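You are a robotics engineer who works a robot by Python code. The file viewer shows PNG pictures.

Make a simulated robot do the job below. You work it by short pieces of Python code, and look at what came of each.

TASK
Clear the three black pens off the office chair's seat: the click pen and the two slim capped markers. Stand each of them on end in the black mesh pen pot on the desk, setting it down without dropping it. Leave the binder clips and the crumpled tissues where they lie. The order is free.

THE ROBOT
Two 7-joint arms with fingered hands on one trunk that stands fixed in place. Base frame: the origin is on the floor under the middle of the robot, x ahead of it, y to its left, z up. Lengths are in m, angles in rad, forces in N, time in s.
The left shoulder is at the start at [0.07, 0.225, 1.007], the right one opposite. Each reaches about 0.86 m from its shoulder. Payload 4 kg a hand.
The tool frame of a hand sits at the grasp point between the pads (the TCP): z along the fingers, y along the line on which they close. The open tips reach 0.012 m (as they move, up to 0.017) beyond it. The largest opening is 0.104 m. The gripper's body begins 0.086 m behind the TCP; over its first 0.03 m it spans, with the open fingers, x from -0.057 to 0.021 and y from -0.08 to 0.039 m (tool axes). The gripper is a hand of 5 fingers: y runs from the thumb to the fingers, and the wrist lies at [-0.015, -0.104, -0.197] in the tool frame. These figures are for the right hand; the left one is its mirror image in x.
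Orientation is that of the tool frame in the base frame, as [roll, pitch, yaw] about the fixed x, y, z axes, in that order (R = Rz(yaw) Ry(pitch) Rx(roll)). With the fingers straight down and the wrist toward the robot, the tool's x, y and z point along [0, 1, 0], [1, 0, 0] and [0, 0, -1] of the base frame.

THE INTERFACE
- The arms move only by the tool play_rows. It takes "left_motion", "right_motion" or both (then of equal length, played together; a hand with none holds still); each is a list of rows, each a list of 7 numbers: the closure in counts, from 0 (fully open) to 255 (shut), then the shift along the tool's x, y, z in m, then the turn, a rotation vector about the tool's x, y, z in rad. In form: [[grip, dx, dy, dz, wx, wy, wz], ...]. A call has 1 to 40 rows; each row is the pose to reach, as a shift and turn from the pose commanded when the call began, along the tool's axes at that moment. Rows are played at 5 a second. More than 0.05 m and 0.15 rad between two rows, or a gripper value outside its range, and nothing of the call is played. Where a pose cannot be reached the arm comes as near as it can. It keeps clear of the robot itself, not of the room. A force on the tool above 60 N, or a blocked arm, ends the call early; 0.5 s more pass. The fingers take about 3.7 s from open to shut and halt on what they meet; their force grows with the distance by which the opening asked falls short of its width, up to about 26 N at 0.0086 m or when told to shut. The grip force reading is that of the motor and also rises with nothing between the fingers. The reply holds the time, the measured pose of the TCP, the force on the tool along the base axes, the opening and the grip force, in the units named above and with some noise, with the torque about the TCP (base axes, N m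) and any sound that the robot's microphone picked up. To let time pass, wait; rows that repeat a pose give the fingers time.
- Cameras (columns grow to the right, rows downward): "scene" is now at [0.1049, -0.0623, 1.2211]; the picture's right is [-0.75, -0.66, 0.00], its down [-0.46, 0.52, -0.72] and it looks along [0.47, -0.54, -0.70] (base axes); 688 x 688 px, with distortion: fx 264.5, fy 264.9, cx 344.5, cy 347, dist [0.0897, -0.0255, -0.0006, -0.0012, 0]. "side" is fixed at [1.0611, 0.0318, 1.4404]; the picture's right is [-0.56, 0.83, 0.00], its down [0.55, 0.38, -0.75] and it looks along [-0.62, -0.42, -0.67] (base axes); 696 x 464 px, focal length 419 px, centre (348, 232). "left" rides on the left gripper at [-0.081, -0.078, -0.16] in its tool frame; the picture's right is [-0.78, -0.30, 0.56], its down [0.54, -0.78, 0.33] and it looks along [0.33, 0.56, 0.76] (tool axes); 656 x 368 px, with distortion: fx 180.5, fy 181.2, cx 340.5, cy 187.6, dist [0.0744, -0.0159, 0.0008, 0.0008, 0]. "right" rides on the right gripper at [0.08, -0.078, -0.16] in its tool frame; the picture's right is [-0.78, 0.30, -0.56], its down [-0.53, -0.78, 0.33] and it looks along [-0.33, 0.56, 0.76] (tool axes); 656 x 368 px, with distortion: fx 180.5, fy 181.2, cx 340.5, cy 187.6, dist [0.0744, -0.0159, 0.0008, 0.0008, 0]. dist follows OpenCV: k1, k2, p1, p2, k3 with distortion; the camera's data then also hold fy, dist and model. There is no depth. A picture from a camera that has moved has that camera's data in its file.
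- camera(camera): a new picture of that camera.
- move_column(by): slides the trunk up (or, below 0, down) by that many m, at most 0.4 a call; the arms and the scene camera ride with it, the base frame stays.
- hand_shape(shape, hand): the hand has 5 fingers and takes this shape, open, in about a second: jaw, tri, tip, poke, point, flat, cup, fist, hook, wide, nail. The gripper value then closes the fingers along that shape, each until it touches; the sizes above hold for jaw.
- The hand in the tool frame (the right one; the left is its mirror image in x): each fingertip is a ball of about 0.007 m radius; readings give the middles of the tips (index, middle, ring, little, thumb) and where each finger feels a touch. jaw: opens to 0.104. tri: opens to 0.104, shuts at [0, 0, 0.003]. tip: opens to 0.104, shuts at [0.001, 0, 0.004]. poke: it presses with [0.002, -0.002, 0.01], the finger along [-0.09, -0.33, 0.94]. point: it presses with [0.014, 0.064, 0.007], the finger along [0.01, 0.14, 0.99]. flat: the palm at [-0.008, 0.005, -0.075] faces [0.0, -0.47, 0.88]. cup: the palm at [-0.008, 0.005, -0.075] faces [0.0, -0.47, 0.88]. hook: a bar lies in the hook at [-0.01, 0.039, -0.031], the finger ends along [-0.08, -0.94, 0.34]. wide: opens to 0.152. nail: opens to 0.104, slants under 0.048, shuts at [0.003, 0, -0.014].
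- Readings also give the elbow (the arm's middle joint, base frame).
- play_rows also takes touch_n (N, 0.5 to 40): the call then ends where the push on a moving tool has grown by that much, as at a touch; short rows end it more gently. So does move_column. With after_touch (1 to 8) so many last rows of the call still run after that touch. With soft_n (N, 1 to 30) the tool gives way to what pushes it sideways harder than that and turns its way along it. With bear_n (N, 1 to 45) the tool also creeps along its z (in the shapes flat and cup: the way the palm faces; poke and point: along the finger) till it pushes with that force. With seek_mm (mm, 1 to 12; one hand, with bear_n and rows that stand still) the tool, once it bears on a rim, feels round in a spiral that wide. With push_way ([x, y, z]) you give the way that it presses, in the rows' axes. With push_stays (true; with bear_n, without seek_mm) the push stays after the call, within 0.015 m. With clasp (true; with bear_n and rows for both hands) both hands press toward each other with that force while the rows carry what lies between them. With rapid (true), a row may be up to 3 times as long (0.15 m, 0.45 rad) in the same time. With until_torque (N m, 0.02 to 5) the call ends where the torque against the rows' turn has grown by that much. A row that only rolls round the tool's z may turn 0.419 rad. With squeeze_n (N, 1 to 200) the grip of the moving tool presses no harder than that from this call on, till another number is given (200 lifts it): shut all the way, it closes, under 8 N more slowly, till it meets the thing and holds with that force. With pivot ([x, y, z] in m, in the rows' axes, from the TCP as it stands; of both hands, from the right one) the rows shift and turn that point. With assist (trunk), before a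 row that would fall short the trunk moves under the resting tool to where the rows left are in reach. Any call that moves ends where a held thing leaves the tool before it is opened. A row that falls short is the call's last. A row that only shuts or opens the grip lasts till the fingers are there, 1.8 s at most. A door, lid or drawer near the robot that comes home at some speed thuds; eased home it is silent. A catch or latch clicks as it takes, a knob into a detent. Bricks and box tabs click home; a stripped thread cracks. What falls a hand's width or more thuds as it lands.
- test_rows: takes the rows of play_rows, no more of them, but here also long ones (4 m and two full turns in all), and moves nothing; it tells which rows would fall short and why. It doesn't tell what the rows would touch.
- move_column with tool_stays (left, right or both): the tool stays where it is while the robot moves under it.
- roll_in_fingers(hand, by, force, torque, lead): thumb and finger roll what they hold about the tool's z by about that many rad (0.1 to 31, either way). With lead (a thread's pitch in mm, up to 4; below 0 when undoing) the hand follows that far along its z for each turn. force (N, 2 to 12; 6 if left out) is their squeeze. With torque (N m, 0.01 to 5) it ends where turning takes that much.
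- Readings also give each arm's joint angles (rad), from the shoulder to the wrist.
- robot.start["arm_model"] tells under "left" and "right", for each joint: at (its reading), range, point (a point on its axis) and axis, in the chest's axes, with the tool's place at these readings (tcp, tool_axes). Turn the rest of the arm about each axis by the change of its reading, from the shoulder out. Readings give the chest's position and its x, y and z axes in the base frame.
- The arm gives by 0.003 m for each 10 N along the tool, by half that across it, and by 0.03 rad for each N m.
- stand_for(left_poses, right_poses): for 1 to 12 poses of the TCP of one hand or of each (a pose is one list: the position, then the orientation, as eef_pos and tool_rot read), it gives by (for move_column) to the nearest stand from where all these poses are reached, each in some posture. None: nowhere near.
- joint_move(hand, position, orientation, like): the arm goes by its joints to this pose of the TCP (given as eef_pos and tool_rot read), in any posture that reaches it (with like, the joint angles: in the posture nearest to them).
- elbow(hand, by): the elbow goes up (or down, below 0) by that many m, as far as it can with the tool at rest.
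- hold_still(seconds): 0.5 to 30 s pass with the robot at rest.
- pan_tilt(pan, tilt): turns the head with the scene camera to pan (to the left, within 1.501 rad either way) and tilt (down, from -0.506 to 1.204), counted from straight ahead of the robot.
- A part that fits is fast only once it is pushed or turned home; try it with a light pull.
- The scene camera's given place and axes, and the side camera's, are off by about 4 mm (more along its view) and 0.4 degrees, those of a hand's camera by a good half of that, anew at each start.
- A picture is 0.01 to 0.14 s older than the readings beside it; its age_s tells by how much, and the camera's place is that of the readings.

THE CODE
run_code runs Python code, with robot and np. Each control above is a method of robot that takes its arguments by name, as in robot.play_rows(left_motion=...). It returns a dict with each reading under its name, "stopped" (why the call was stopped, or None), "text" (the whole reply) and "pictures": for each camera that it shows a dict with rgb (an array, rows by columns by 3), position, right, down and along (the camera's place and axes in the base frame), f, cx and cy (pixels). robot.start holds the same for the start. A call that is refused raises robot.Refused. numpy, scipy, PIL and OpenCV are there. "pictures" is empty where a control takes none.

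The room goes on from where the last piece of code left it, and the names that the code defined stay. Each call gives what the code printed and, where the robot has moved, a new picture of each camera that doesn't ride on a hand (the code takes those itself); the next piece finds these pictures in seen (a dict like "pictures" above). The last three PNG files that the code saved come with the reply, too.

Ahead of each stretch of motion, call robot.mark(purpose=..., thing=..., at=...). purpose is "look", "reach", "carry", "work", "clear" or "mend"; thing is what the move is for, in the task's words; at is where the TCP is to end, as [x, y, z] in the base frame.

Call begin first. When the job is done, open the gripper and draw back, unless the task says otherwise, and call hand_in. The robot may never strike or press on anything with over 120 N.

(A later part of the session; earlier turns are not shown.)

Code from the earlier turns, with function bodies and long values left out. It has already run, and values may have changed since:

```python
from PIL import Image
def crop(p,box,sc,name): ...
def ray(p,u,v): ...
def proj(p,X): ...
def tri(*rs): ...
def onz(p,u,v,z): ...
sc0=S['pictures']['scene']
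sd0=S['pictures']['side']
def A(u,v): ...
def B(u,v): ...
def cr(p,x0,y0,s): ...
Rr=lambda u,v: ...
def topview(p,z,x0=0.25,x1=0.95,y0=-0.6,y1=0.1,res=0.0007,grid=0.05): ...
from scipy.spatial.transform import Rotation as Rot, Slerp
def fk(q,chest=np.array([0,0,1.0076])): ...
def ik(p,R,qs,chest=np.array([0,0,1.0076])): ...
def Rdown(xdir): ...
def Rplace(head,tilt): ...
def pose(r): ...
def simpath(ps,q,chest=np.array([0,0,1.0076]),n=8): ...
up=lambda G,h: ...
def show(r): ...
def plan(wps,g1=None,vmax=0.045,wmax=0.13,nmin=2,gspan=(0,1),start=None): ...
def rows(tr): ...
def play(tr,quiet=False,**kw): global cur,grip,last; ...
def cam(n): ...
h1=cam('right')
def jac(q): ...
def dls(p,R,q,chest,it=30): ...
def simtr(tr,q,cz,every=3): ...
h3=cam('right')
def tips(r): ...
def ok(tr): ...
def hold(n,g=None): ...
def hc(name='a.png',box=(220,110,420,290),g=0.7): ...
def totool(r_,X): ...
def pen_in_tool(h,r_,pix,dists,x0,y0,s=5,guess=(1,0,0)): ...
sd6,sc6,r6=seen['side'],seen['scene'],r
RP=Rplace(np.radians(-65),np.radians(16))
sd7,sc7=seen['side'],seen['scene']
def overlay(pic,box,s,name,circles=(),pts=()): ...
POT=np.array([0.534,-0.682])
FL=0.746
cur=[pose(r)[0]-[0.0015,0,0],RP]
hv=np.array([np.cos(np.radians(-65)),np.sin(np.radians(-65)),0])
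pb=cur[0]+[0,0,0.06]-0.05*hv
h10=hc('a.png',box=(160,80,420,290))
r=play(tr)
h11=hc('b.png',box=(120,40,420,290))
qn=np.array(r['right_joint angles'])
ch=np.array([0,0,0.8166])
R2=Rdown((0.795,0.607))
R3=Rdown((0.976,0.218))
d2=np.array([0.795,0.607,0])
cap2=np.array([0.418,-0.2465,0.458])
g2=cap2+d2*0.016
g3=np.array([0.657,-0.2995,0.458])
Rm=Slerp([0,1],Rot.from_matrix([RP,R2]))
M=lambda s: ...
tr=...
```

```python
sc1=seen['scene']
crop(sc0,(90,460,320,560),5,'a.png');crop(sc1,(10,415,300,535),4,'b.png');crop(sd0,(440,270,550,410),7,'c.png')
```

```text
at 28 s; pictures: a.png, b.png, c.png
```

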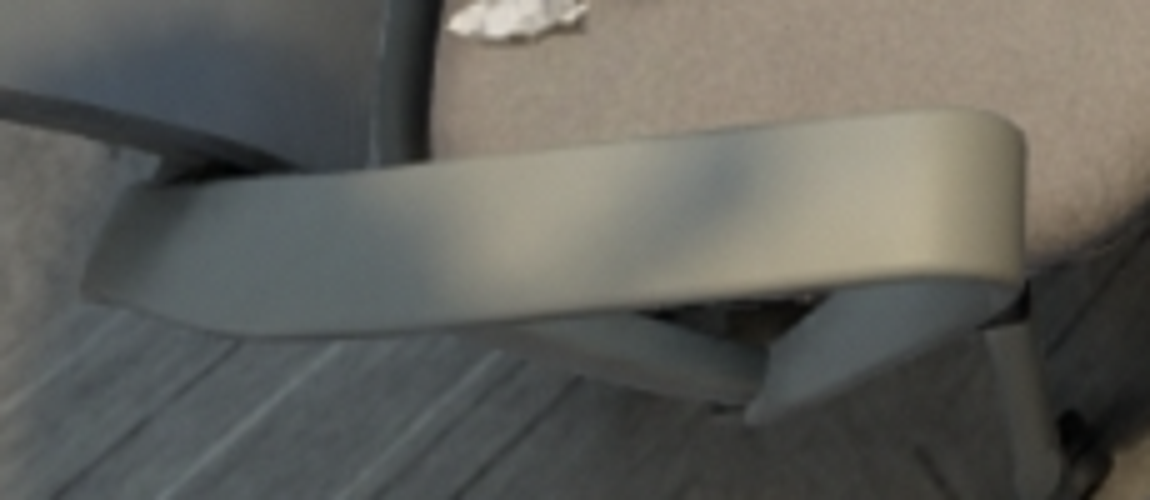

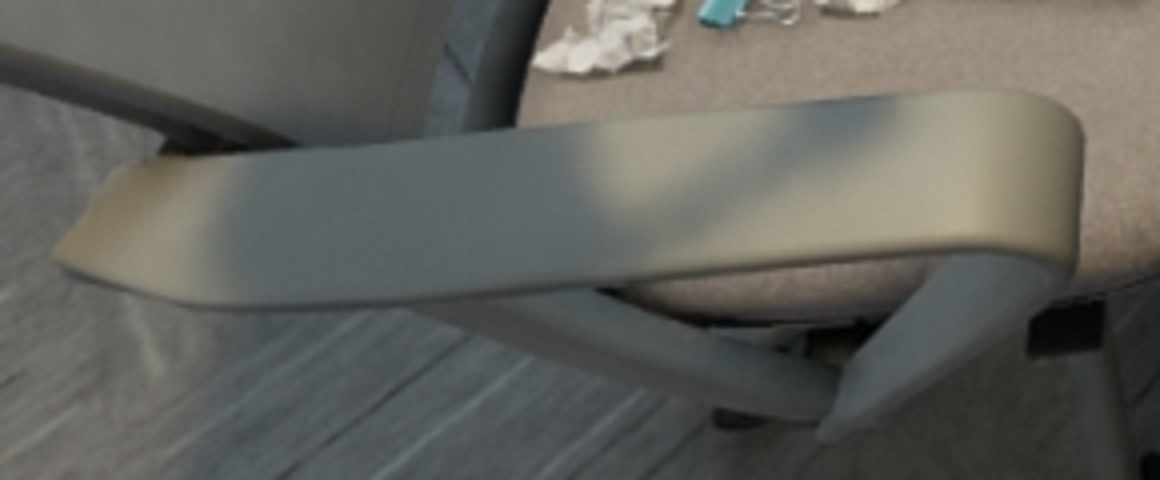

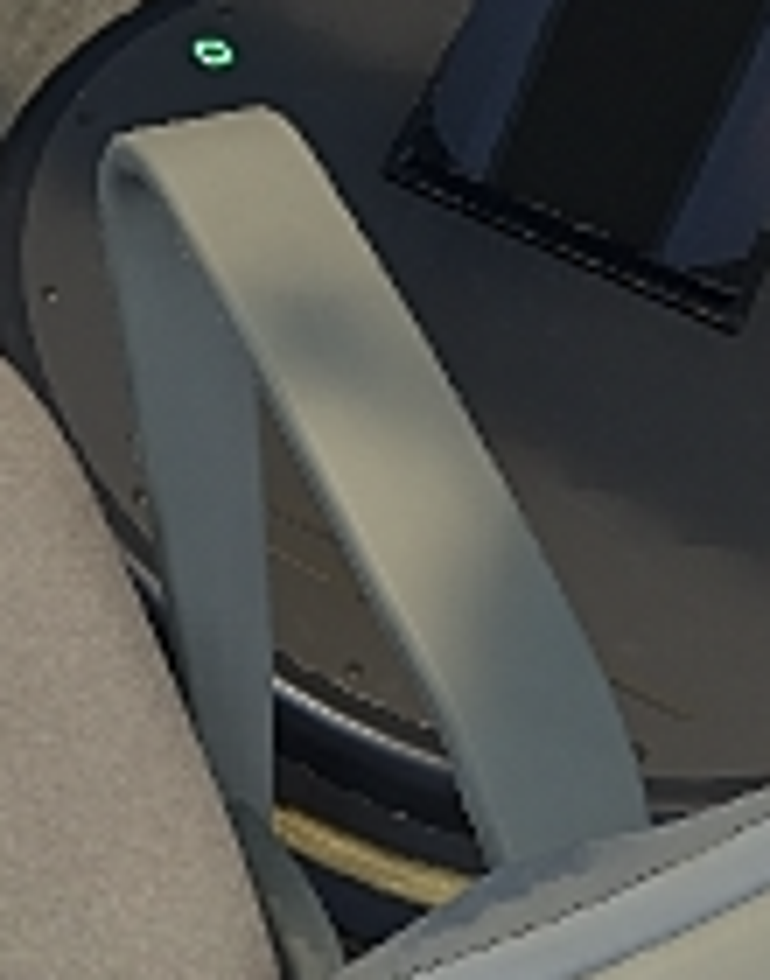

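```python
a0=cr(sc0,90,460,5);a1=cr(sc1,10,415,4);a2=cr(sd0,440,270,7)
e0=np.array([(1020,135),(1000,115),(960,107),(900,110),(800,121),(650,137),(500,153),(350,170),(250,175)])
e1=np.array([(1082,130),(1055,100),(1000,89),(930,92),(800,104),(650,118),(500,130),(350,143),(250,150)])
def dens(e):
    t=np.linspace(0,len(e)-1,300);return np.stack([np.interp(t,range(len(e)),e[:,0]),np.interp(t,range(len(e)),e[:,1])],1)
ARM=[]
for q in ((125,140),(165,185),(250,335),(330,475),(420,640),(490,840)):
    out=[]
    for f,e in ((a0,e0),(a1,e1)):
        best=min((tri(a2(*q),f(*p)) for p in dens(e)),key=lambda x:x[1][0]);out.append(best[0])
    ARM.append(np.mean(out,0)-[0.007,0,0.005]);print(out)
ARM=np.array(ARM);t=np.linspace(0,5,100);ARMd=np.stack([np.interp(t,range(6),ARM[:,i]) for i in range(3)],1)
for nm,v in (('wrist',[-.015,-.104,-.197]),('flange',[-.015,-.071,-.153]),('cam',[.08,-.078,-.16]),('brk',[.07,-.11,-.19])):
    X=g2+R2@v;print(nm,X,np.linalg.norm(ARMd-X,axis=1).min())
crop(sd6,(295,225,400,360),8,'a.png');crop(sd7,(190,60,340,160),8,'b.png')
print(np.linalg.norm(np.array([0.466,-0.383,0.709])-sd6['position'])/419/8)
```

```text
[array([ 0.3402, -0.1293,  0.6349]), array([ 0.3376, -0.1298,  0.632 ])]
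[array([ 0.3584, -0.108 ,  0.6426]), array([ 0.3562, -0.1083,  0.6402])]
[array([ 0.4047, -0.0589,  0.6451]), array([ 0.4021, -0.0594,  0.642 ])]
[array([ 0.444 , -0.0173,  0.6476]), array([ 0.4412, -0.0179,  0.6439])]
[array([0.4857, 0.0261, 0.6486]), array([0.4835, 0.0258, 0.6455])]
[array([0.5284, 0.0624, 0.6353]), array([0.5272, 0.0624, 0.6334])]
wrist [ 0.3557 -0.1632  0.655 ] 0.049023153391726706
flange [ 0.3757 -0.1895  0.611 ] 0.0762423358881797
cam [ 0.447  -0.1262  0.618 ] 0.08523846232663383
brk [ 0.4196 -0.1069  0.648 ] 0.05063042946726741
0.00030731529580804804
at 28 s; pictures: a.png, b.png
```

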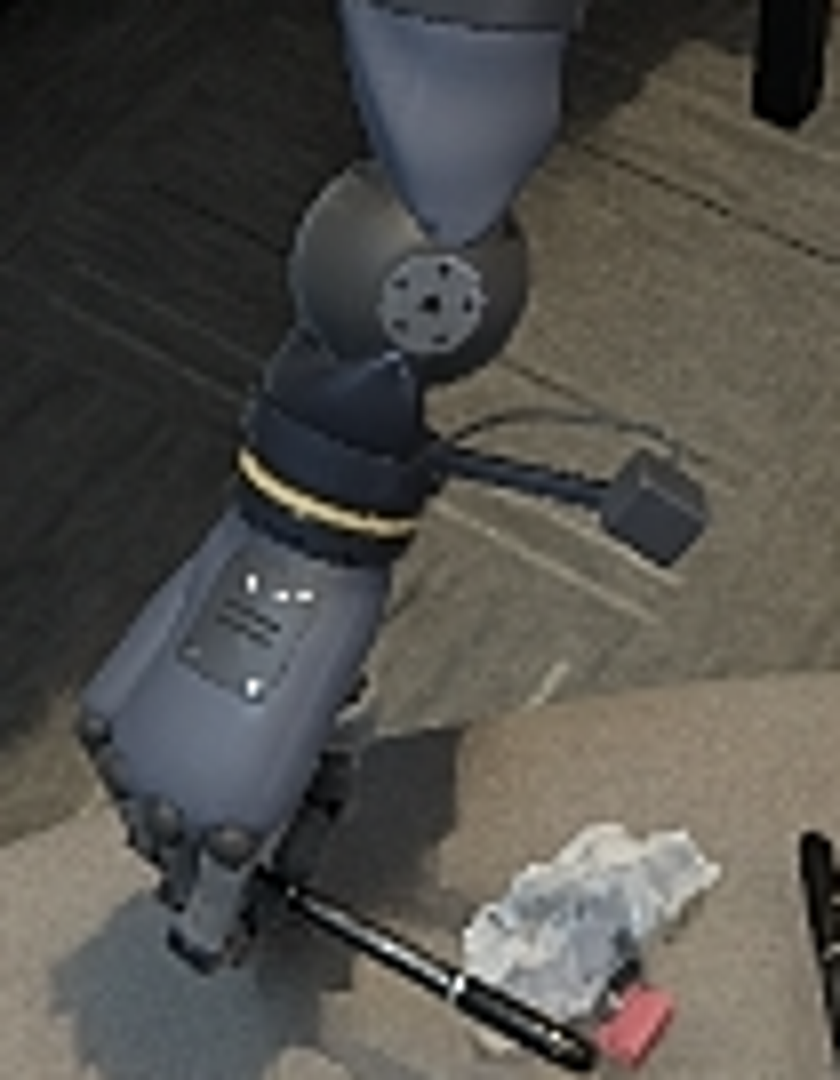

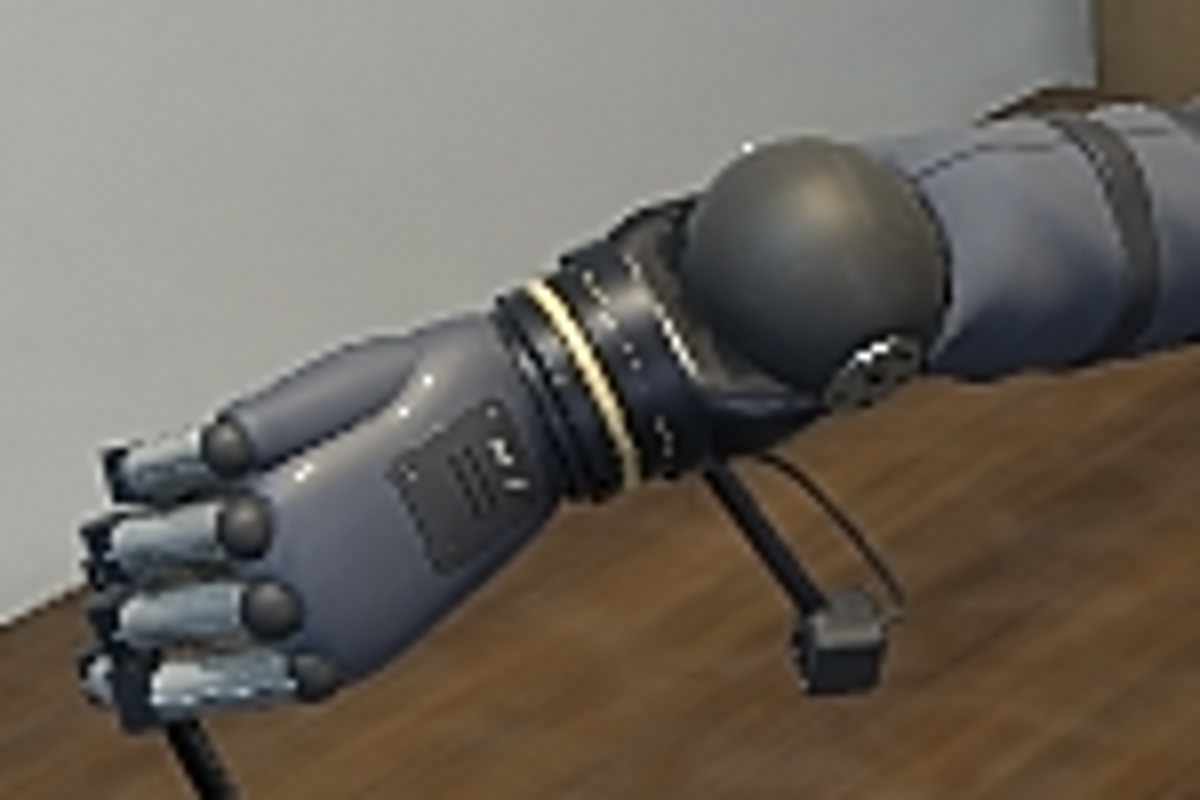

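```python
TIP=np.array([0.003,-0.001,-0.014])
R2t=R2@Rot.from_euler('y',12,degrees=True).as_matrix()
R2t=Rot.from_rotvec(d2*np.radians(2)).as_matrix()@R2t
c2=np.r_[(cap2+d2*0.018)[:2],0.473]
g2=c2-R2t@TIP
print('pen dir in tool',R2t.T@d2)
for nm,v in (('wrist',[-.015,-.104,-.197]),('flange',[-.015,-.071,-.153]),('cam',[.09,-.088,-.175])):
    X=g2+R2t@v;print(nm,X,np.linalg.norm(ARMd-X,axis=1).min(),np.linalg.norm(X-[0.317,-0.143,0.612]))
Rm=Slerp([0,1],Rot.from_matrix([RP,R2t]));M=lambda s:Rm(s).as_matrix()
via=[((0.47,-0.55,0.86),M(.1)),((0.44,-0.5,0.64),M(.5))]
tr=plan(via+[(g2+[0.002,-0.03,0.085],R2t),(g2+[0,0,0.035],R2t)],190)
full=tr+plan([(g2-[0,0,.008],R2t)],190,start=list(tr[-1][:2]))
good=ok(full);print(len(tr),good, ok(tr+plan([(g3,R3)],190,start=list(tr[-1][:2]))))
for p,R,g in tr: print(np.round(p,3),np.round(p+R@[.09,-.088,-.175],3),np.round(p+R@[-.015,-.104,-.197],3))
```

```text
pen dir in tool [ 0.9784 -0.      0.208 ]
wrist [ 0.3293 -0.1924  0.6517] 0.06706759786218391 0.06458716858120657
flange [ 0.3557 -0.2119  0.6076] 0.08818959550403094 0.07911177246372447
cam [ 0.4243 -0.14    0.6515] 0.07707336088514995 0.11437603263439368
22 True True
[ 0.53  -0.662  0.915] [ 0.369 -0.523  0.877] [ 0.358 -0.537  0.984]
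[ 0.516 -0.636  0.908] [ 0.358 -0.494  0.872] [ 0.346 -0.511  0.979]
[ 0.497 -0.6    0.895] [ 0.342 -0.453  0.863] [ 0.329 -0.473  0.969]
[ 0.479 -0.566  0.876] [ 0.33  -0.412  0.85 ] [ 0.314 -0.437  0.955]
[ 0.465 -0.542  0.844] [ 0.326 -0.378  0.829] [ 0.307 -0.411  0.93 ]
[ 0.457 -0.532  0.803] [ 0.33  -0.358  0.802] [ 0.306 -0.399  0.9  ]
[ 0.451 -0.526  0.763] [ 0.337 -0.344  0.777] [ 0.308 -0.392  0.869]
[ 0.447 -0.521  0.724] [ 0.345 -0.333  0.755] [ 0.31  -0.389  0.841]
[ 0.444 -0.516  0.689] [ 0.354 -0.325  0.736] [ 0.313 -0.386  0.816]
[ 0.441 -0.508  0.659] [ 0.364 -0.318  0.723] [ 0.317 -0.383  0.796]
[ 0.44  -0.498  0.637] [ 0.374 -0.309  0.719] [ 0.321 -0.378  0.783]
[ 0.439 -0.482  0.623] [ 0.384 -0.298  0.722] [ 0.325 -0.369  0.778]
[ 0.438 -0.462  0.614] [ 0.394 -0.286  0.729] [ 0.328 -0.358  0.777]
[ 0.438 -0.44   0.606] [ 0.403 -0.273  0.738] [ 0.331 -0.344  0.777]
[ 0.437 -0.415  0.599] [ 0.411 -0.26   0.747] [ 0.333 -0.329  0.777]
[ 0.437 -0.387  0.592] [ 0.417 -0.246  0.754] [ 0.334 -0.312  0.776]
[ 0.437 -0.355  0.584] [ 0.422 -0.23   0.759] [ 0.334 -0.292  0.772]
[ 0.436 -0.317  0.572] [ 0.426 -0.209  0.758] [ 0.333 -0.266  0.764]
[ 0.435 -0.279  0.553] [ 0.427 -0.182  0.745] [ 0.332 -0.234  0.746]
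[ 0.434 -0.251  0.523] [ 0.425 -0.155  0.716] [ 0.33  -0.207  0.716]
[ 0.433 -0.24   0.501] [ 0.425 -0.144  0.694] [ 0.33  -0.196  0.694]
[ 0.433 -0.236  0.494] [ 0.424 -0.14   0.687] [ 0.329 -0.192  0.687]
at 28 s; pictures: scene, side
```

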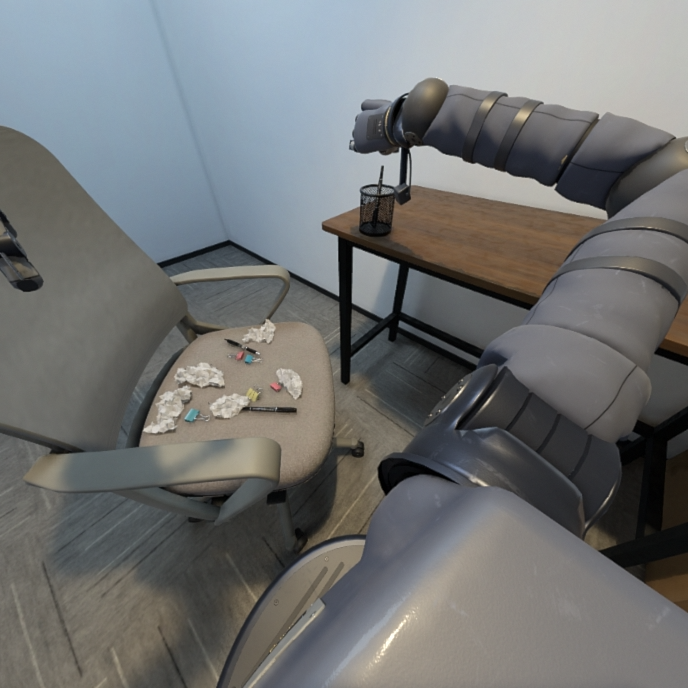

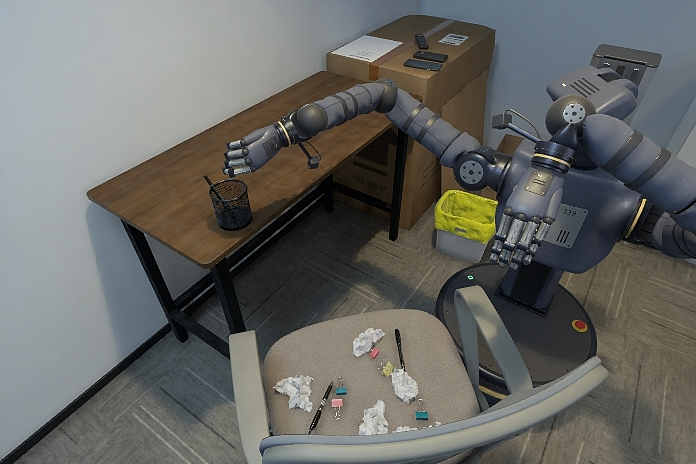

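```python
robot.mark(purpose='reach',thing='slim capped marker (by the near armrest)',at=[float(a) for a in g2])
r=play(tr)
if np.linalg.norm(pose(r)[0]-cur[0])>0.005: cur=list(pose(r))
h12=hc('a.png',box=(160,80,420,290));r12=r
Image.fromarray(topview(h12,0.472,x0=0.38,x1=0.62,y0=-0.32,y1=-0.08,res=0.00025,grid=0.02)).save('b.png')
```

```text
stopped: None
time_s: 32.2
right_eef_pos: [0.4323, -0.2349, 0.4932]
right_tool_rot: [-3.107, -0.205, 0.648]
right_wrist_force: [0.9, 0.1, 0.0]
right_moment: [-0.01, 0.02, 0.0]
right_opening: 0.0264
right_grasp_force: 0.1
right_shape: nail
right_fingertips: [[0.0038, 0.0202, -0.0132], [-0.0089, -0.0044, -0.0468], [-0.025, -0.0062, -0.0558], [-0.0357, -0.0085, -0.062], [0.0019, -0.0207, -0.015]]
right_joint angles: [0.543, 0.869, -0.935, 2.327, 0.311, -1.895, 1.983]
right_elbow: [0.1948, -0.4654, 0.631]
right joints allow a turn about the tool's z of: [0.698, -1.571]
chest position: [0.001, 0.0, 0.8163]
aim [ 0.4326 -0.236   0.4937] off [-0.0003  0.0011 -0.0005] rot off 0.005
at 32 s; pictures: scene, side, a.png, b.png
```

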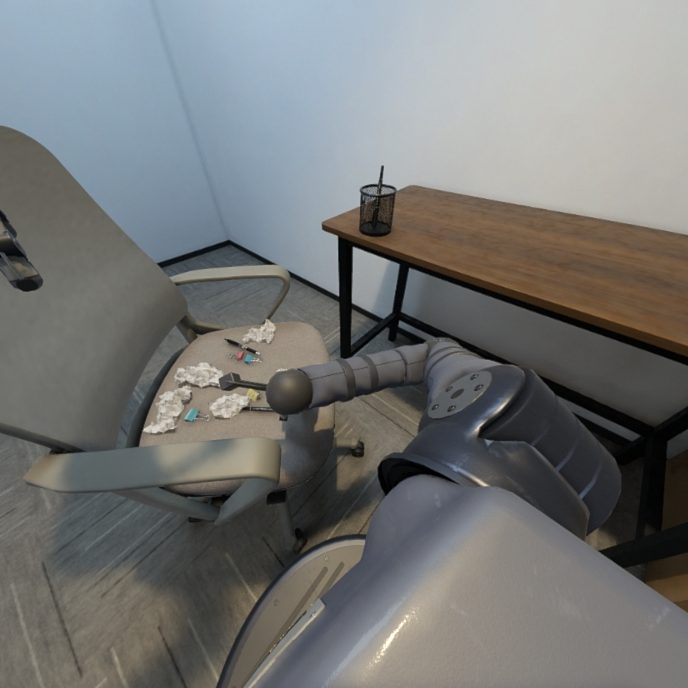

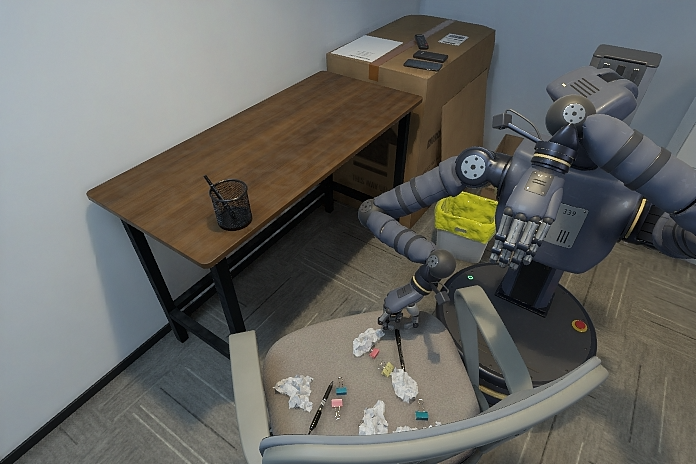

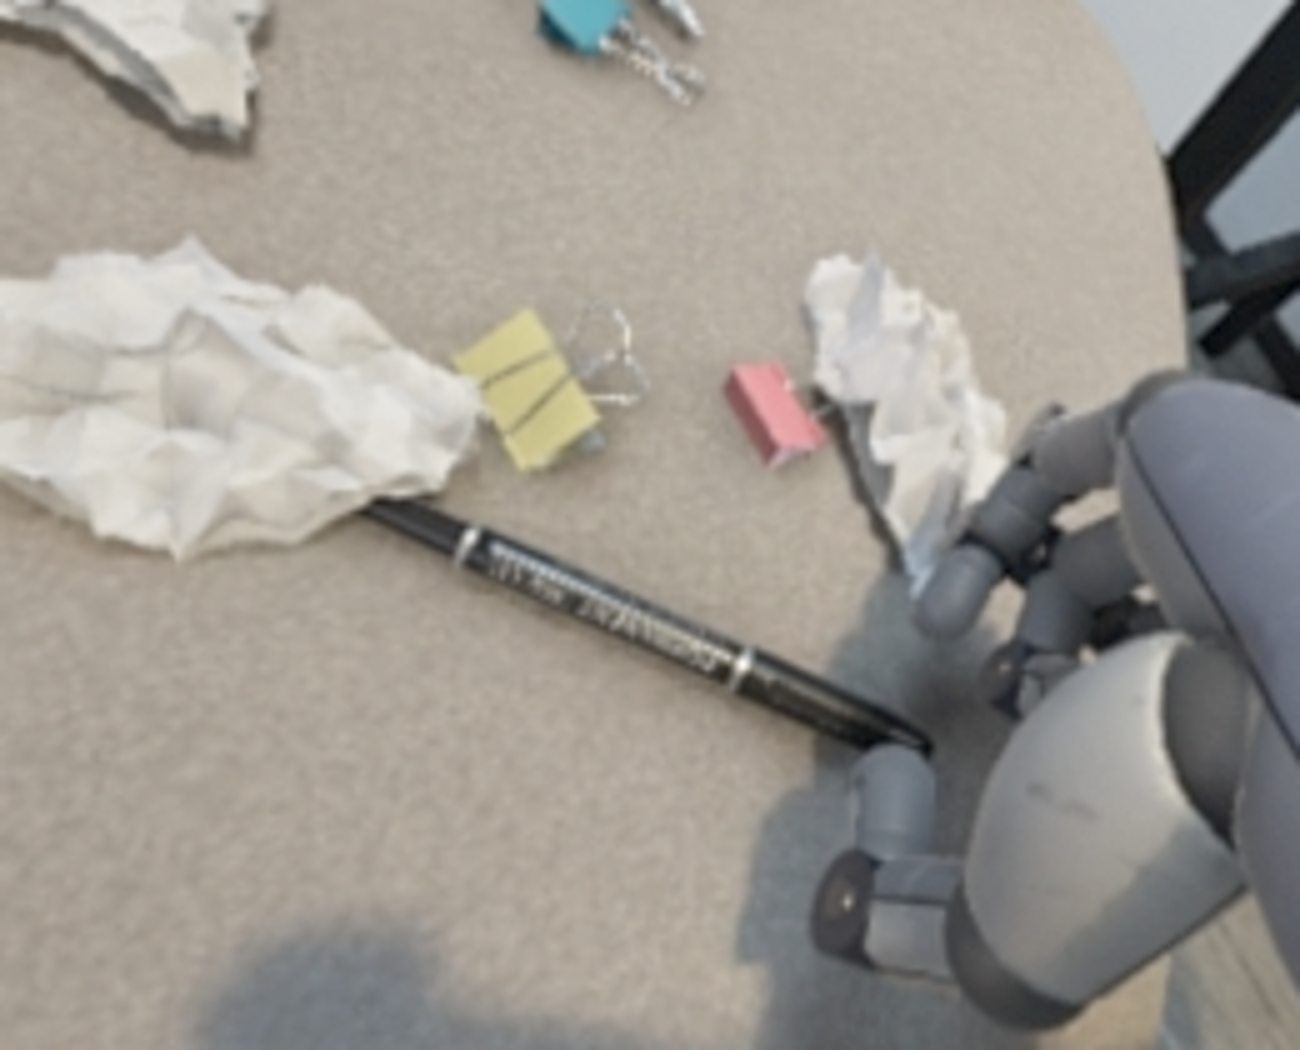

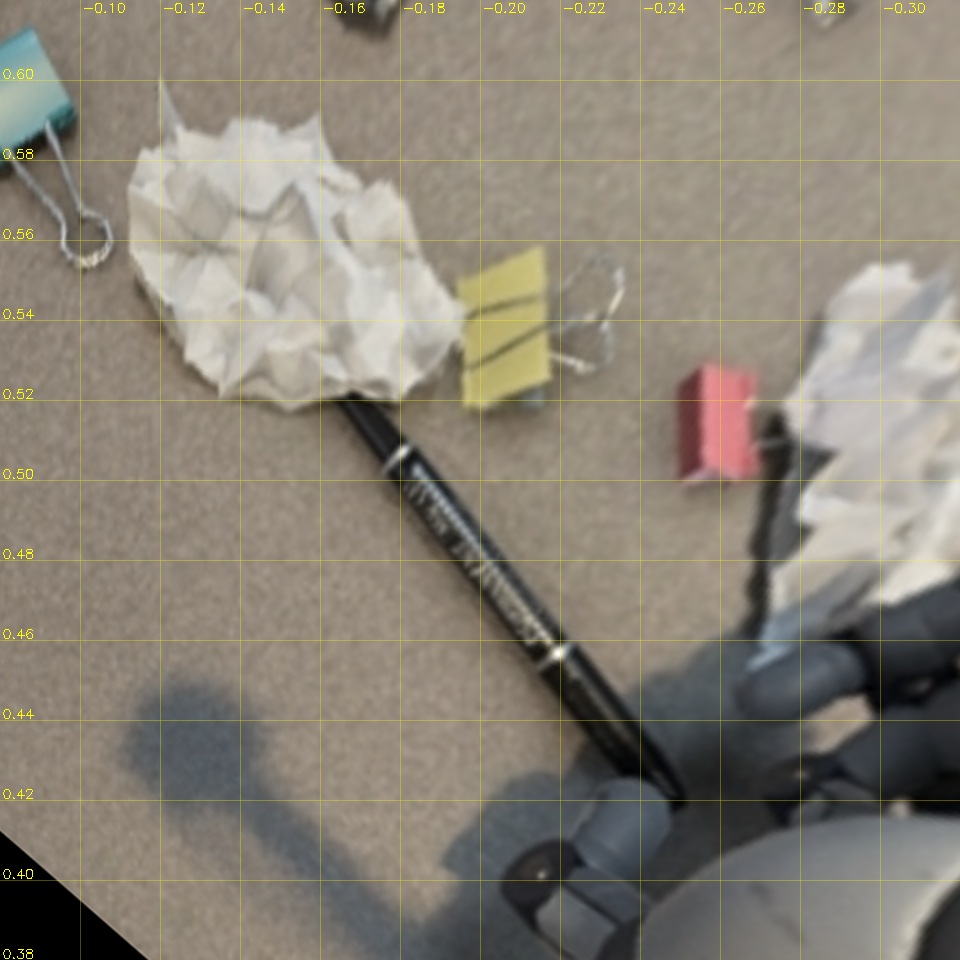

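```python
c2=np.array([0.4313,-0.2370,0.473]);g2=c2-R2t@TIP
r=play(plan([(g2+[0,0,0.004],R2t)],vmax=0.02),quiet=True)
dn=lambda:[float(a) for a in cur[1].T@[0,0,-1]]
r=play(hold(5),bear_n=3,push_way=dn())
h13=hc('a.png',box=(160,80,420,290))
```

```text
aim [ 0.4316 -0.2374  0.4627] off [-0.0005  0.0006  0.0006] rot off 0.007
stopped: None
time_s: 34.8
right_eef_pos: [0.4308, -0.2371, 0.4589]
right_tool_rot: [-3.107, -0.205, 0.648]
right_wrist_force: [-0.2, 0.4, 1.8]
right_mean force: [0.15, 0.02, 0.29]
right_moment: [-0.07, -0.02, 0.02]
right_opening: 0.0265
right_grasp_force: 0.0
right_shape: nail
right_fingertips: [[0.0038, 0.0202, -0.0132], [-0.0089, -0.0044, -0.0468], [-0.025, -0.0062, -0.0558], [-0.0357, -0.0085, -0.062], [0.0019, -0.0207, -0.015]]
right_touch: [[-0.0004, 0.0214, -0.0081], -, -, -, -]
right_joint angles: [0.476, 0.869, -0.972, 2.265, 0.234, -1.801, 2.002]
right_elbow: [0.1843, -0.4668, 0.6239]
right joints allow a turn about the tool's z of: [0.873, -1.571]
chest position: [0.0008, 0.0001, 0.8164]
aim [ 0.4316 -0.2374  0.4627] off [-0.0008  0.0003 -0.0038] rot off 0.005
at 35 s; pictures: scene, side, a.png
```

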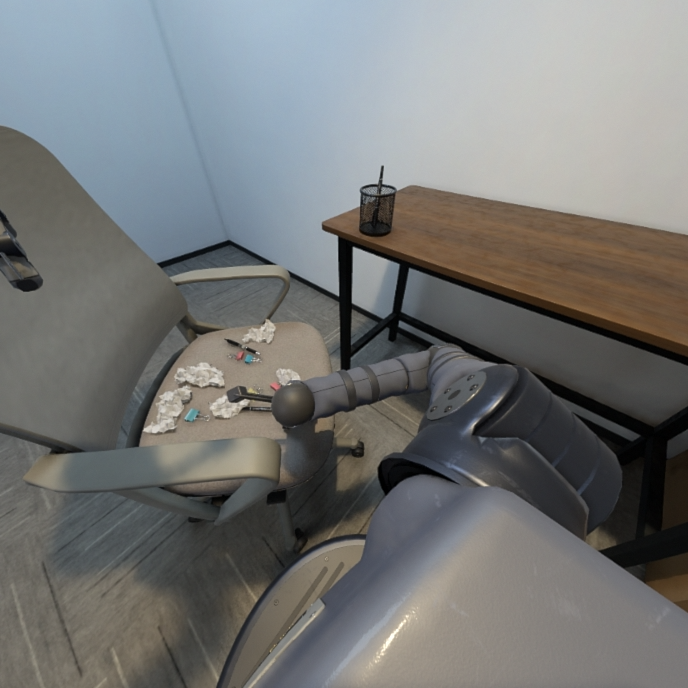

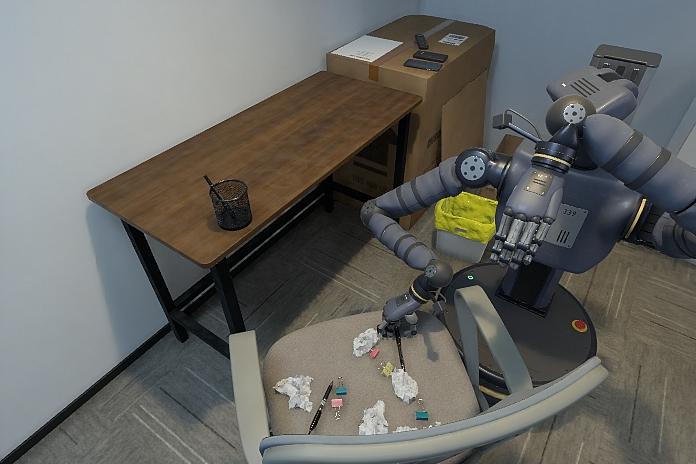

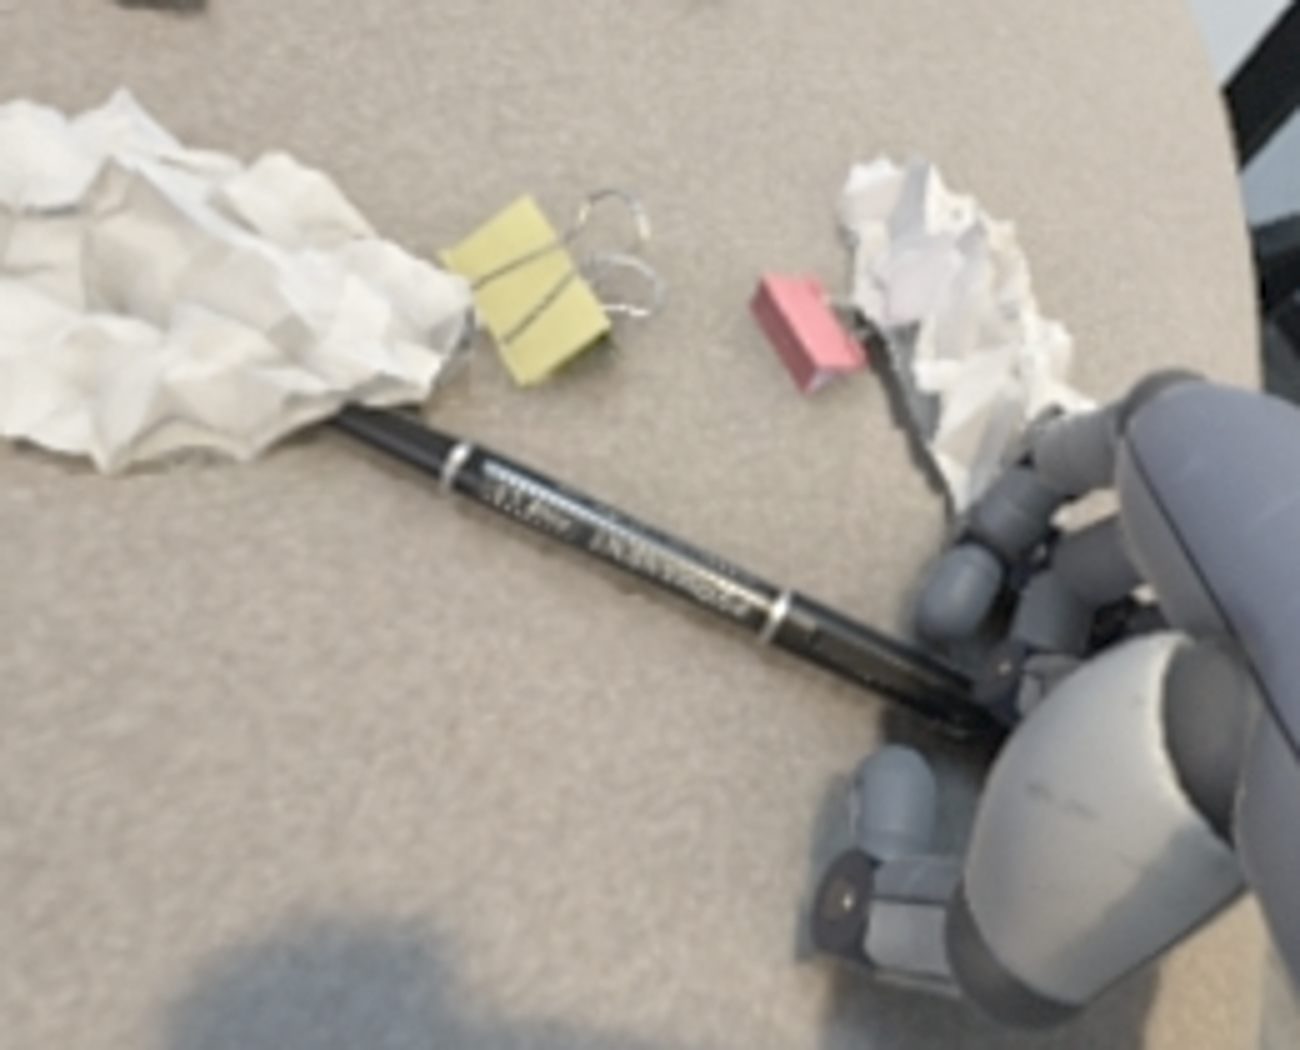

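```python
R2u=Rot.from_rotvec(-d2*np.radians(2.0)).as_matrix()@cur[1]
pc=cur[0]+cur[1]@TIP-R2u@TIP
r=play([(pc,R2u,190)]*3+[(pc,R2u,255)]*2,bear_n=3,push_way=dn(),squeeze_n=5)
h14=hc('a.png',box=(160,80,420,290))
```

```text
stopped: None
time_s: 37.3
right_eef_pos: [0.4322, -0.2364, 0.4565]
right_tool_rot: [-3.138, -0.209, 0.648]
right_wrist_force: [0.2, -0.4, 3.3]
right_mean force: [-0.09, -0.03, 2.66]
right_moment: [-0.04, -0.03, 0.04]
right_opening: 0.0078
right_grasp_force: 5.0
right_shape: nail
right_fingertips: [[0.0031, 0.0102, -0.0131], [-0.0077, -0.004, -0.0546], [-0.0242, -0.0064, -0.0617], [-0.0366, -0.007, -0.0687], [0.0029, -0.0126, -0.0152]]
right_touch: [[0.002, 0.0063, -0.0111], -, -, -, [0.0023, -0.0076, -0.0143]]
right_joint angles: [0.475, 0.857, -0.991, 2.265, 0.185, -1.819, 2.011]
right_elbow: [0.1834, -0.4663, 0.6184]
right joints allow a turn about the tool's z of: [0.873, -1.571]
chest position: [0.0007, 0.0002, 0.8164]
aim [ 0.4311 -0.2375  0.4589] off [ 0.0011  0.0011 -0.0024] rot off 0.009
at 37 s; pictures: scene, side, a.png
```

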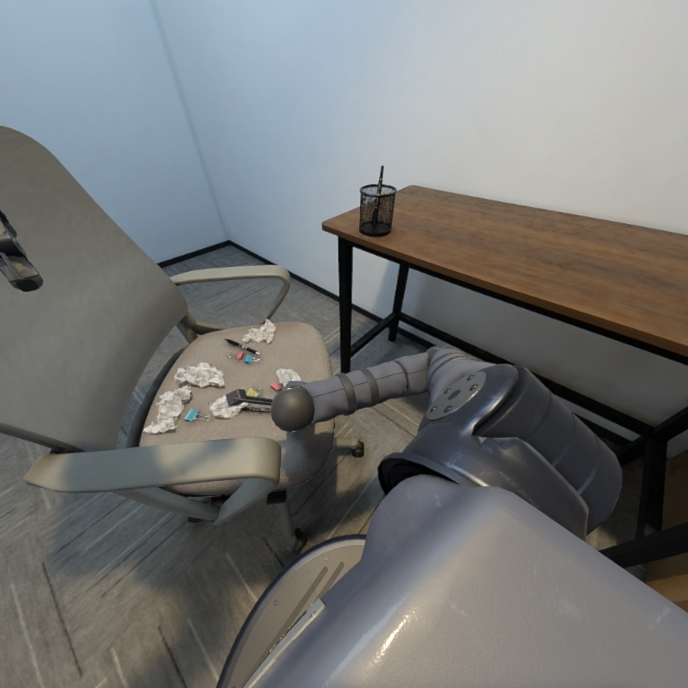

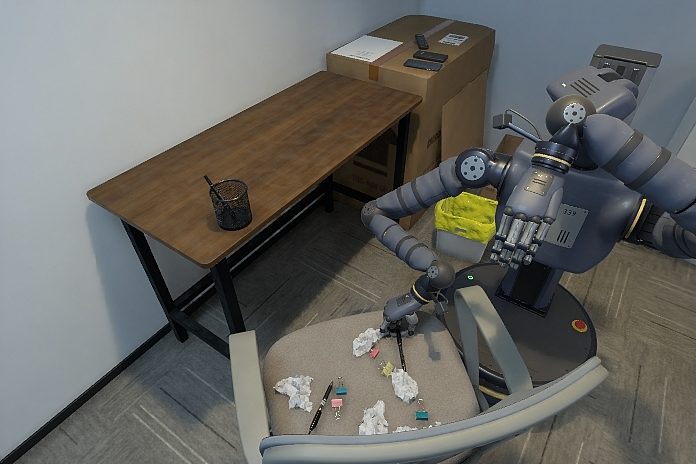

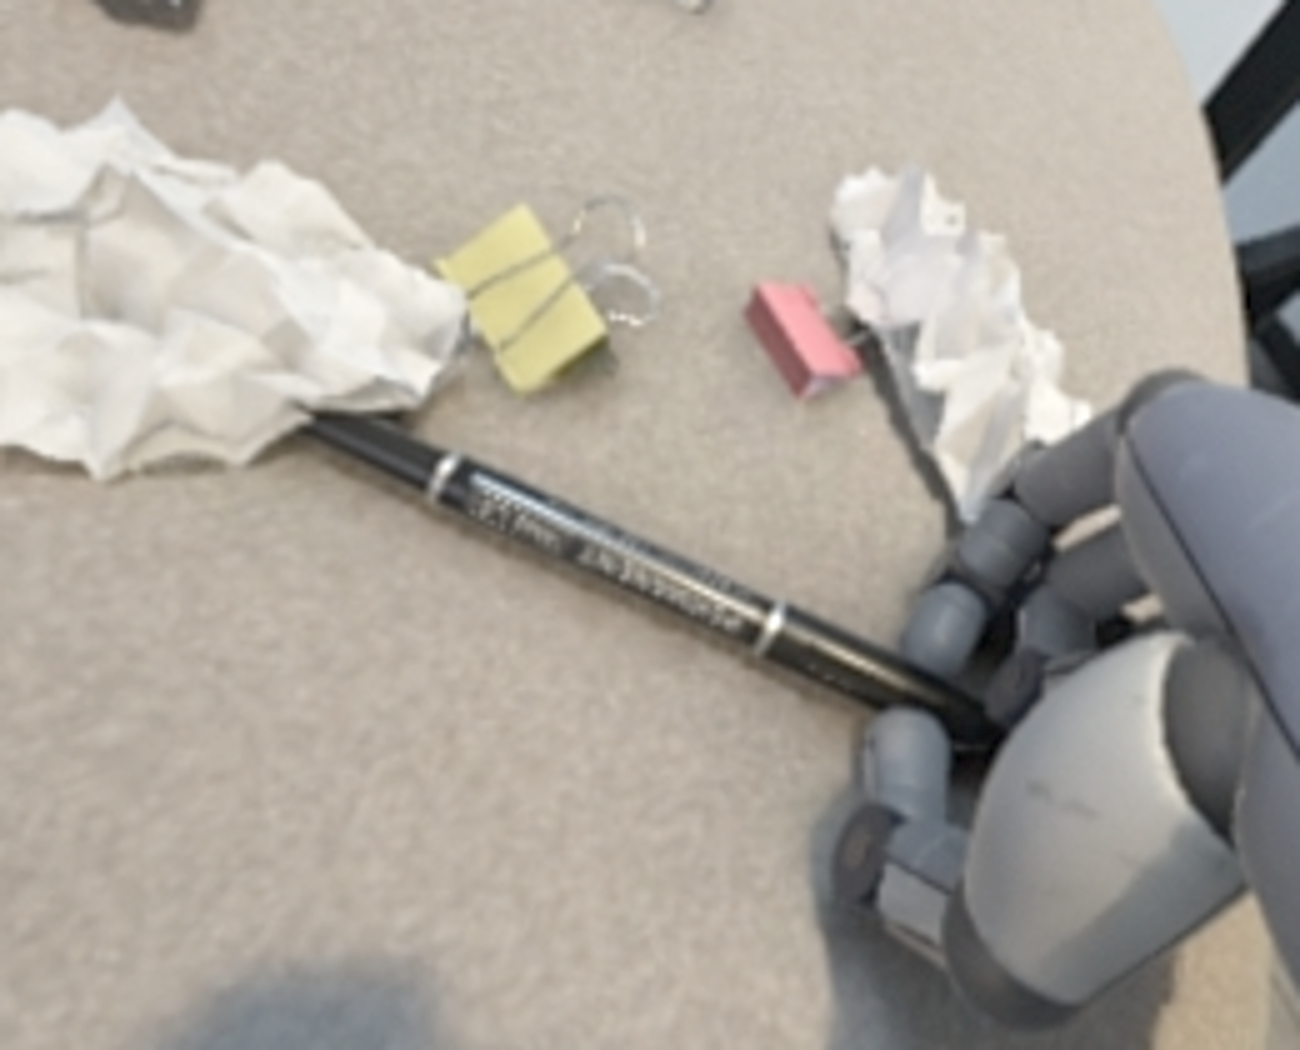

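```python
robot.mark(purpose='carry',thing='slim capped marker (by the near armrest)',at=[0.545,-0.70,0.86])
dd=np.array([0.782,0.623,0]);nn=np.array([0.623,-0.782,0])
tr=[(cur[0]-dd*a+[0,0,b]+nn*c_,cur[1],255) for a,b,c_ in ((0,.002,0),(.004,.003,0),(.010,.0035,0),(.016,.005,0),(.021,.011,0),(.023,.02,.002),(.023,.031,.005),(.023,.043,.01),(.023,.05,.014))]
assert ok(tr)
r=play(tr)
h15=hc('a.png',box=(160,80,420,290));r15=r
```

```text
stopped: None
time_s: 39.5
right_eef_pos: [0.4218, -0.2623, 0.506]
right_tool_rot: [-3.135, -0.207, 0.647]
right_wrist_force: [0.7, -0.1, -0.2]
right_moment: [-0.02, 0.0, -0.01]
right_opening: 0.0071
right_grasp_force: 3.2
right_shape: nail
right_fingertips: [[0.0026, 0.0096, -0.0128], [-0.0071, -0.0036, -0.0532], [-0.0249, -0.0045, -0.0617], [-0.0363, -0.0055, -0.0672], [0.0029, -0.0126, -0.0152]]
right_touch: [[0.0032, 0.0052, -0.0128], -, -, -, [0.0026, -0.0062, -0.0145]]
right_joint angles: [0.497, 0.96, -0.876, 2.386, 0.321, -1.874, 1.976]
right_elbow: [0.179, -0.4863, 0.6456]
right joints allow a turn about the tool's z of: [0.698, -1.396]
chest position: [0.0009, 0.0, 0.8163]
aim [ 0.4229 -0.2617  0.5065] off [-0.0011 -0.0006 -0.0005] rot off 0.004
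at 40 s; pictures: scene, side, a.png
```

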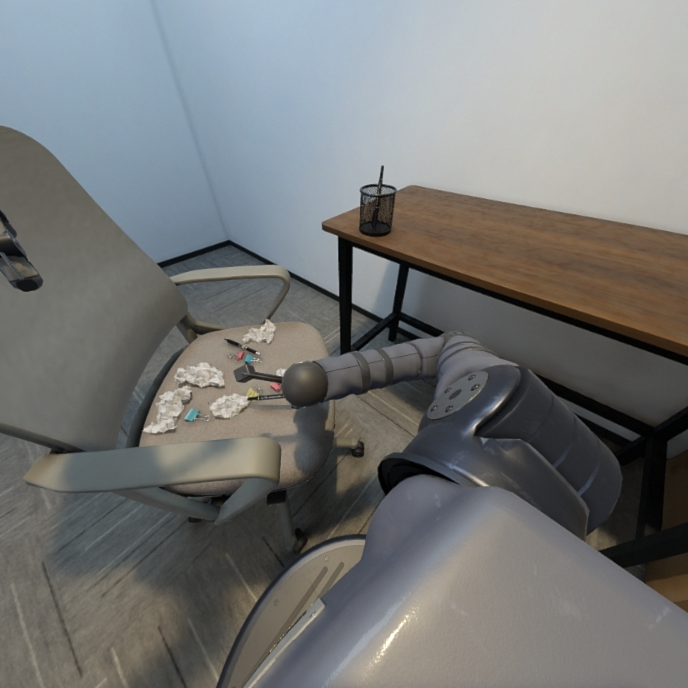

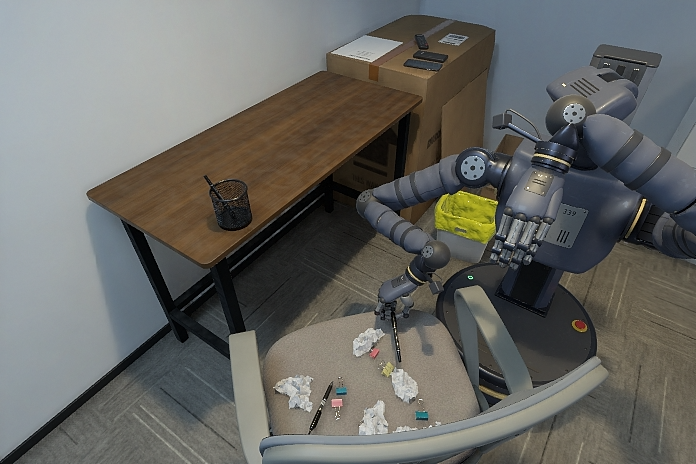

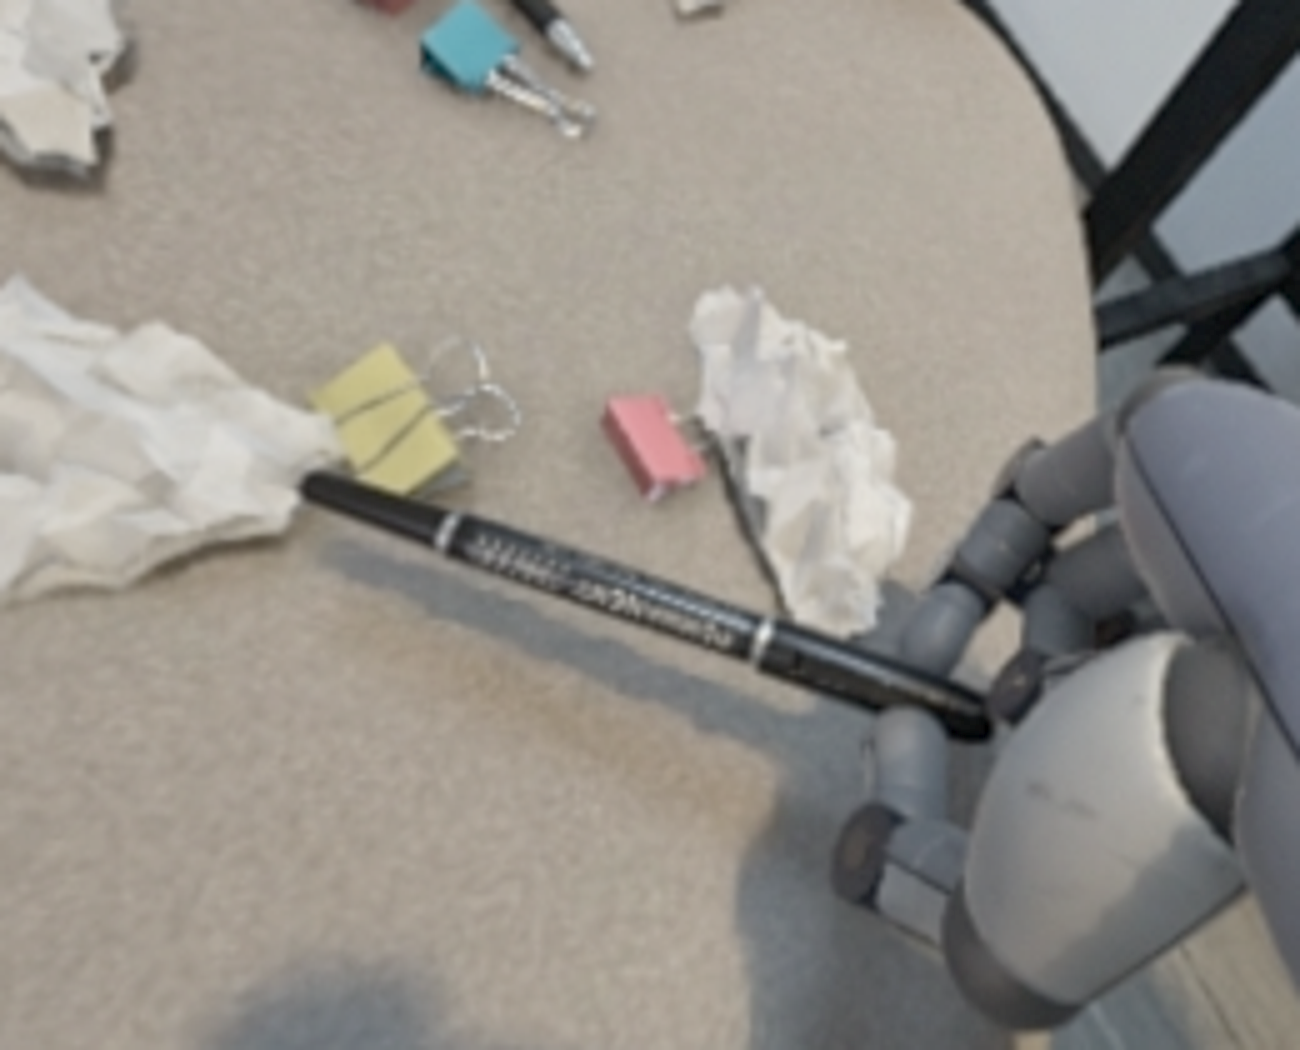

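```python
c,u,k,e=pen_in_tool(h15,r15,[(762,643),(447,531),(305,483)],[0,0.0625,0.089],160,80);print(c,u,k,e)
end2=c+u*(k+.089)
H10=cr(h10,160,80,5);H11=cr(h11,120,40,5)
print('top1',tri(H10(949,769),H11(868,925),ray(seen['side'],205+1.2,177-1.3)))
RP=Rplace(np.radians(-68),np.radians(27))
print('pen dir',RP@u)
hv=np.array([np.cos(np.radians(-68)),np.sin(np.radians(-68)),0]);lv=np.cross([0,0,1],hv)
B2=np.r_[POT,FL]-0.008*hv+0.014*lv
ph=np.r_[B2[:2],0.87]-RP@end2;print(ph)
Rm=Slerp([0,1],Rot.from_matrix([cur[1],RP]));M=lambda s:Rm(s).as_matrix()
tr=plan([((0.46,-0.40,0.64),M(.3)),((0.50,-0.55,0.94),M(.85)),(ph,RP)],vmax=0.038,wmax=0.1)
good=ok(tr+plan([(B2-RP@end2,RP)],start=list(tr[-1][:2])));print(good,len(tr))
for p,R,g in tr: print(np.round(p,3),np.round(p+R@end2,3),np.round(p+R@[-.015,-.104,-.197],3))
```

```text
[ 0.0027 -0.0015 -0.0125] [ 0.9394 -0.0388  0.3405] 0.03172114006837781 0.0008153013121546399
top1 (array([ 0.5569, -0.7248,  0.8732]), [0.0018, 0.0016, 0.0032])
pen dir [-0.082   0.0996 -0.9916]
[ 0.5599 -0.6923  0.9865]
True 22
[ 0.425 -0.271  0.513] [ 0.515 -0.192  0.507] [ 0.319 -0.219  0.703]
[ 0.431 -0.29   0.529] [ 0.517 -0.208  0.518] [ 0.325 -0.234  0.718]
[ 0.438 -0.318  0.553] [ 0.519 -0.232  0.533] [ 0.332 -0.254  0.739]
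[ 0.445 -0.345  0.577] [ 0.52  -0.256  0.55 ] [ 0.339 -0.274  0.76 ]
[ 0.452 -0.369  0.602] [ 0.521 -0.278  0.567] [ 0.345 -0.291  0.782]
[ 0.458 -0.391  0.628] [ 0.52  -0.299  0.585] [ 0.349 -0.307  0.804]
[ 0.463 -0.41   0.656] [ 0.519 -0.318  0.604] [ 0.352 -0.32   0.827]
[ 0.467 -0.426  0.685] [ 0.516 -0.335  0.625] [ 0.354 -0.33   0.852]
[ 0.47  -0.44   0.716] [ 0.513 -0.351  0.649] [ 0.355 -0.338  0.878]
[ 0.473 -0.452  0.748] [ 0.509 -0.366  0.674] [ 0.355 -0.346  0.905]
[ 0.476 -0.464  0.781] [ 0.505 -0.381  0.699] [ 0.354 -0.353  0.932]
[ 0.479 -0.475  0.814] [ 0.501 -0.398  0.726] [ 0.353 -0.361  0.959]
[ 0.482 -0.488  0.846] [ 0.498 -0.415  0.752] [ 0.352 -0.371  0.985]
[ 0.486 -0.501  0.877] [ 0.495 -0.436  0.778] [ 0.351 -0.383  1.01 ]
[ 0.49  -0.518  0.906] [ 0.494 -0.459  0.802] [ 0.351 -0.398  1.033]
[ 0.497 -0.54   0.932] [ 0.495 -0.489  0.823] [ 0.353 -0.419  1.053]
[ 0.507 -0.569  0.951] [ 0.5   -0.526  0.839] [ 0.358 -0.449  1.066]
[ 0.52  -0.601  0.965] [ 0.51  -0.565  0.851] [ 0.367 -0.481  1.076]
[ 0.534 -0.634  0.975] [ 0.522 -0.603  0.86 ] [ 0.379 -0.515  1.083]
[ 0.548 -0.666  0.982] [ 0.534 -0.64   0.866] [ 0.391 -0.548  1.087]
[ 0.557 -0.686  0.986] [ 0.541 -0.662  0.869] [ 0.398 -0.568  1.089]
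[ 0.56  -0.692  0.986] [ 0.544 -0.669  0.87 ] [ 0.4   -0.575  1.089]
at 40 s; pictures: scene, side
```

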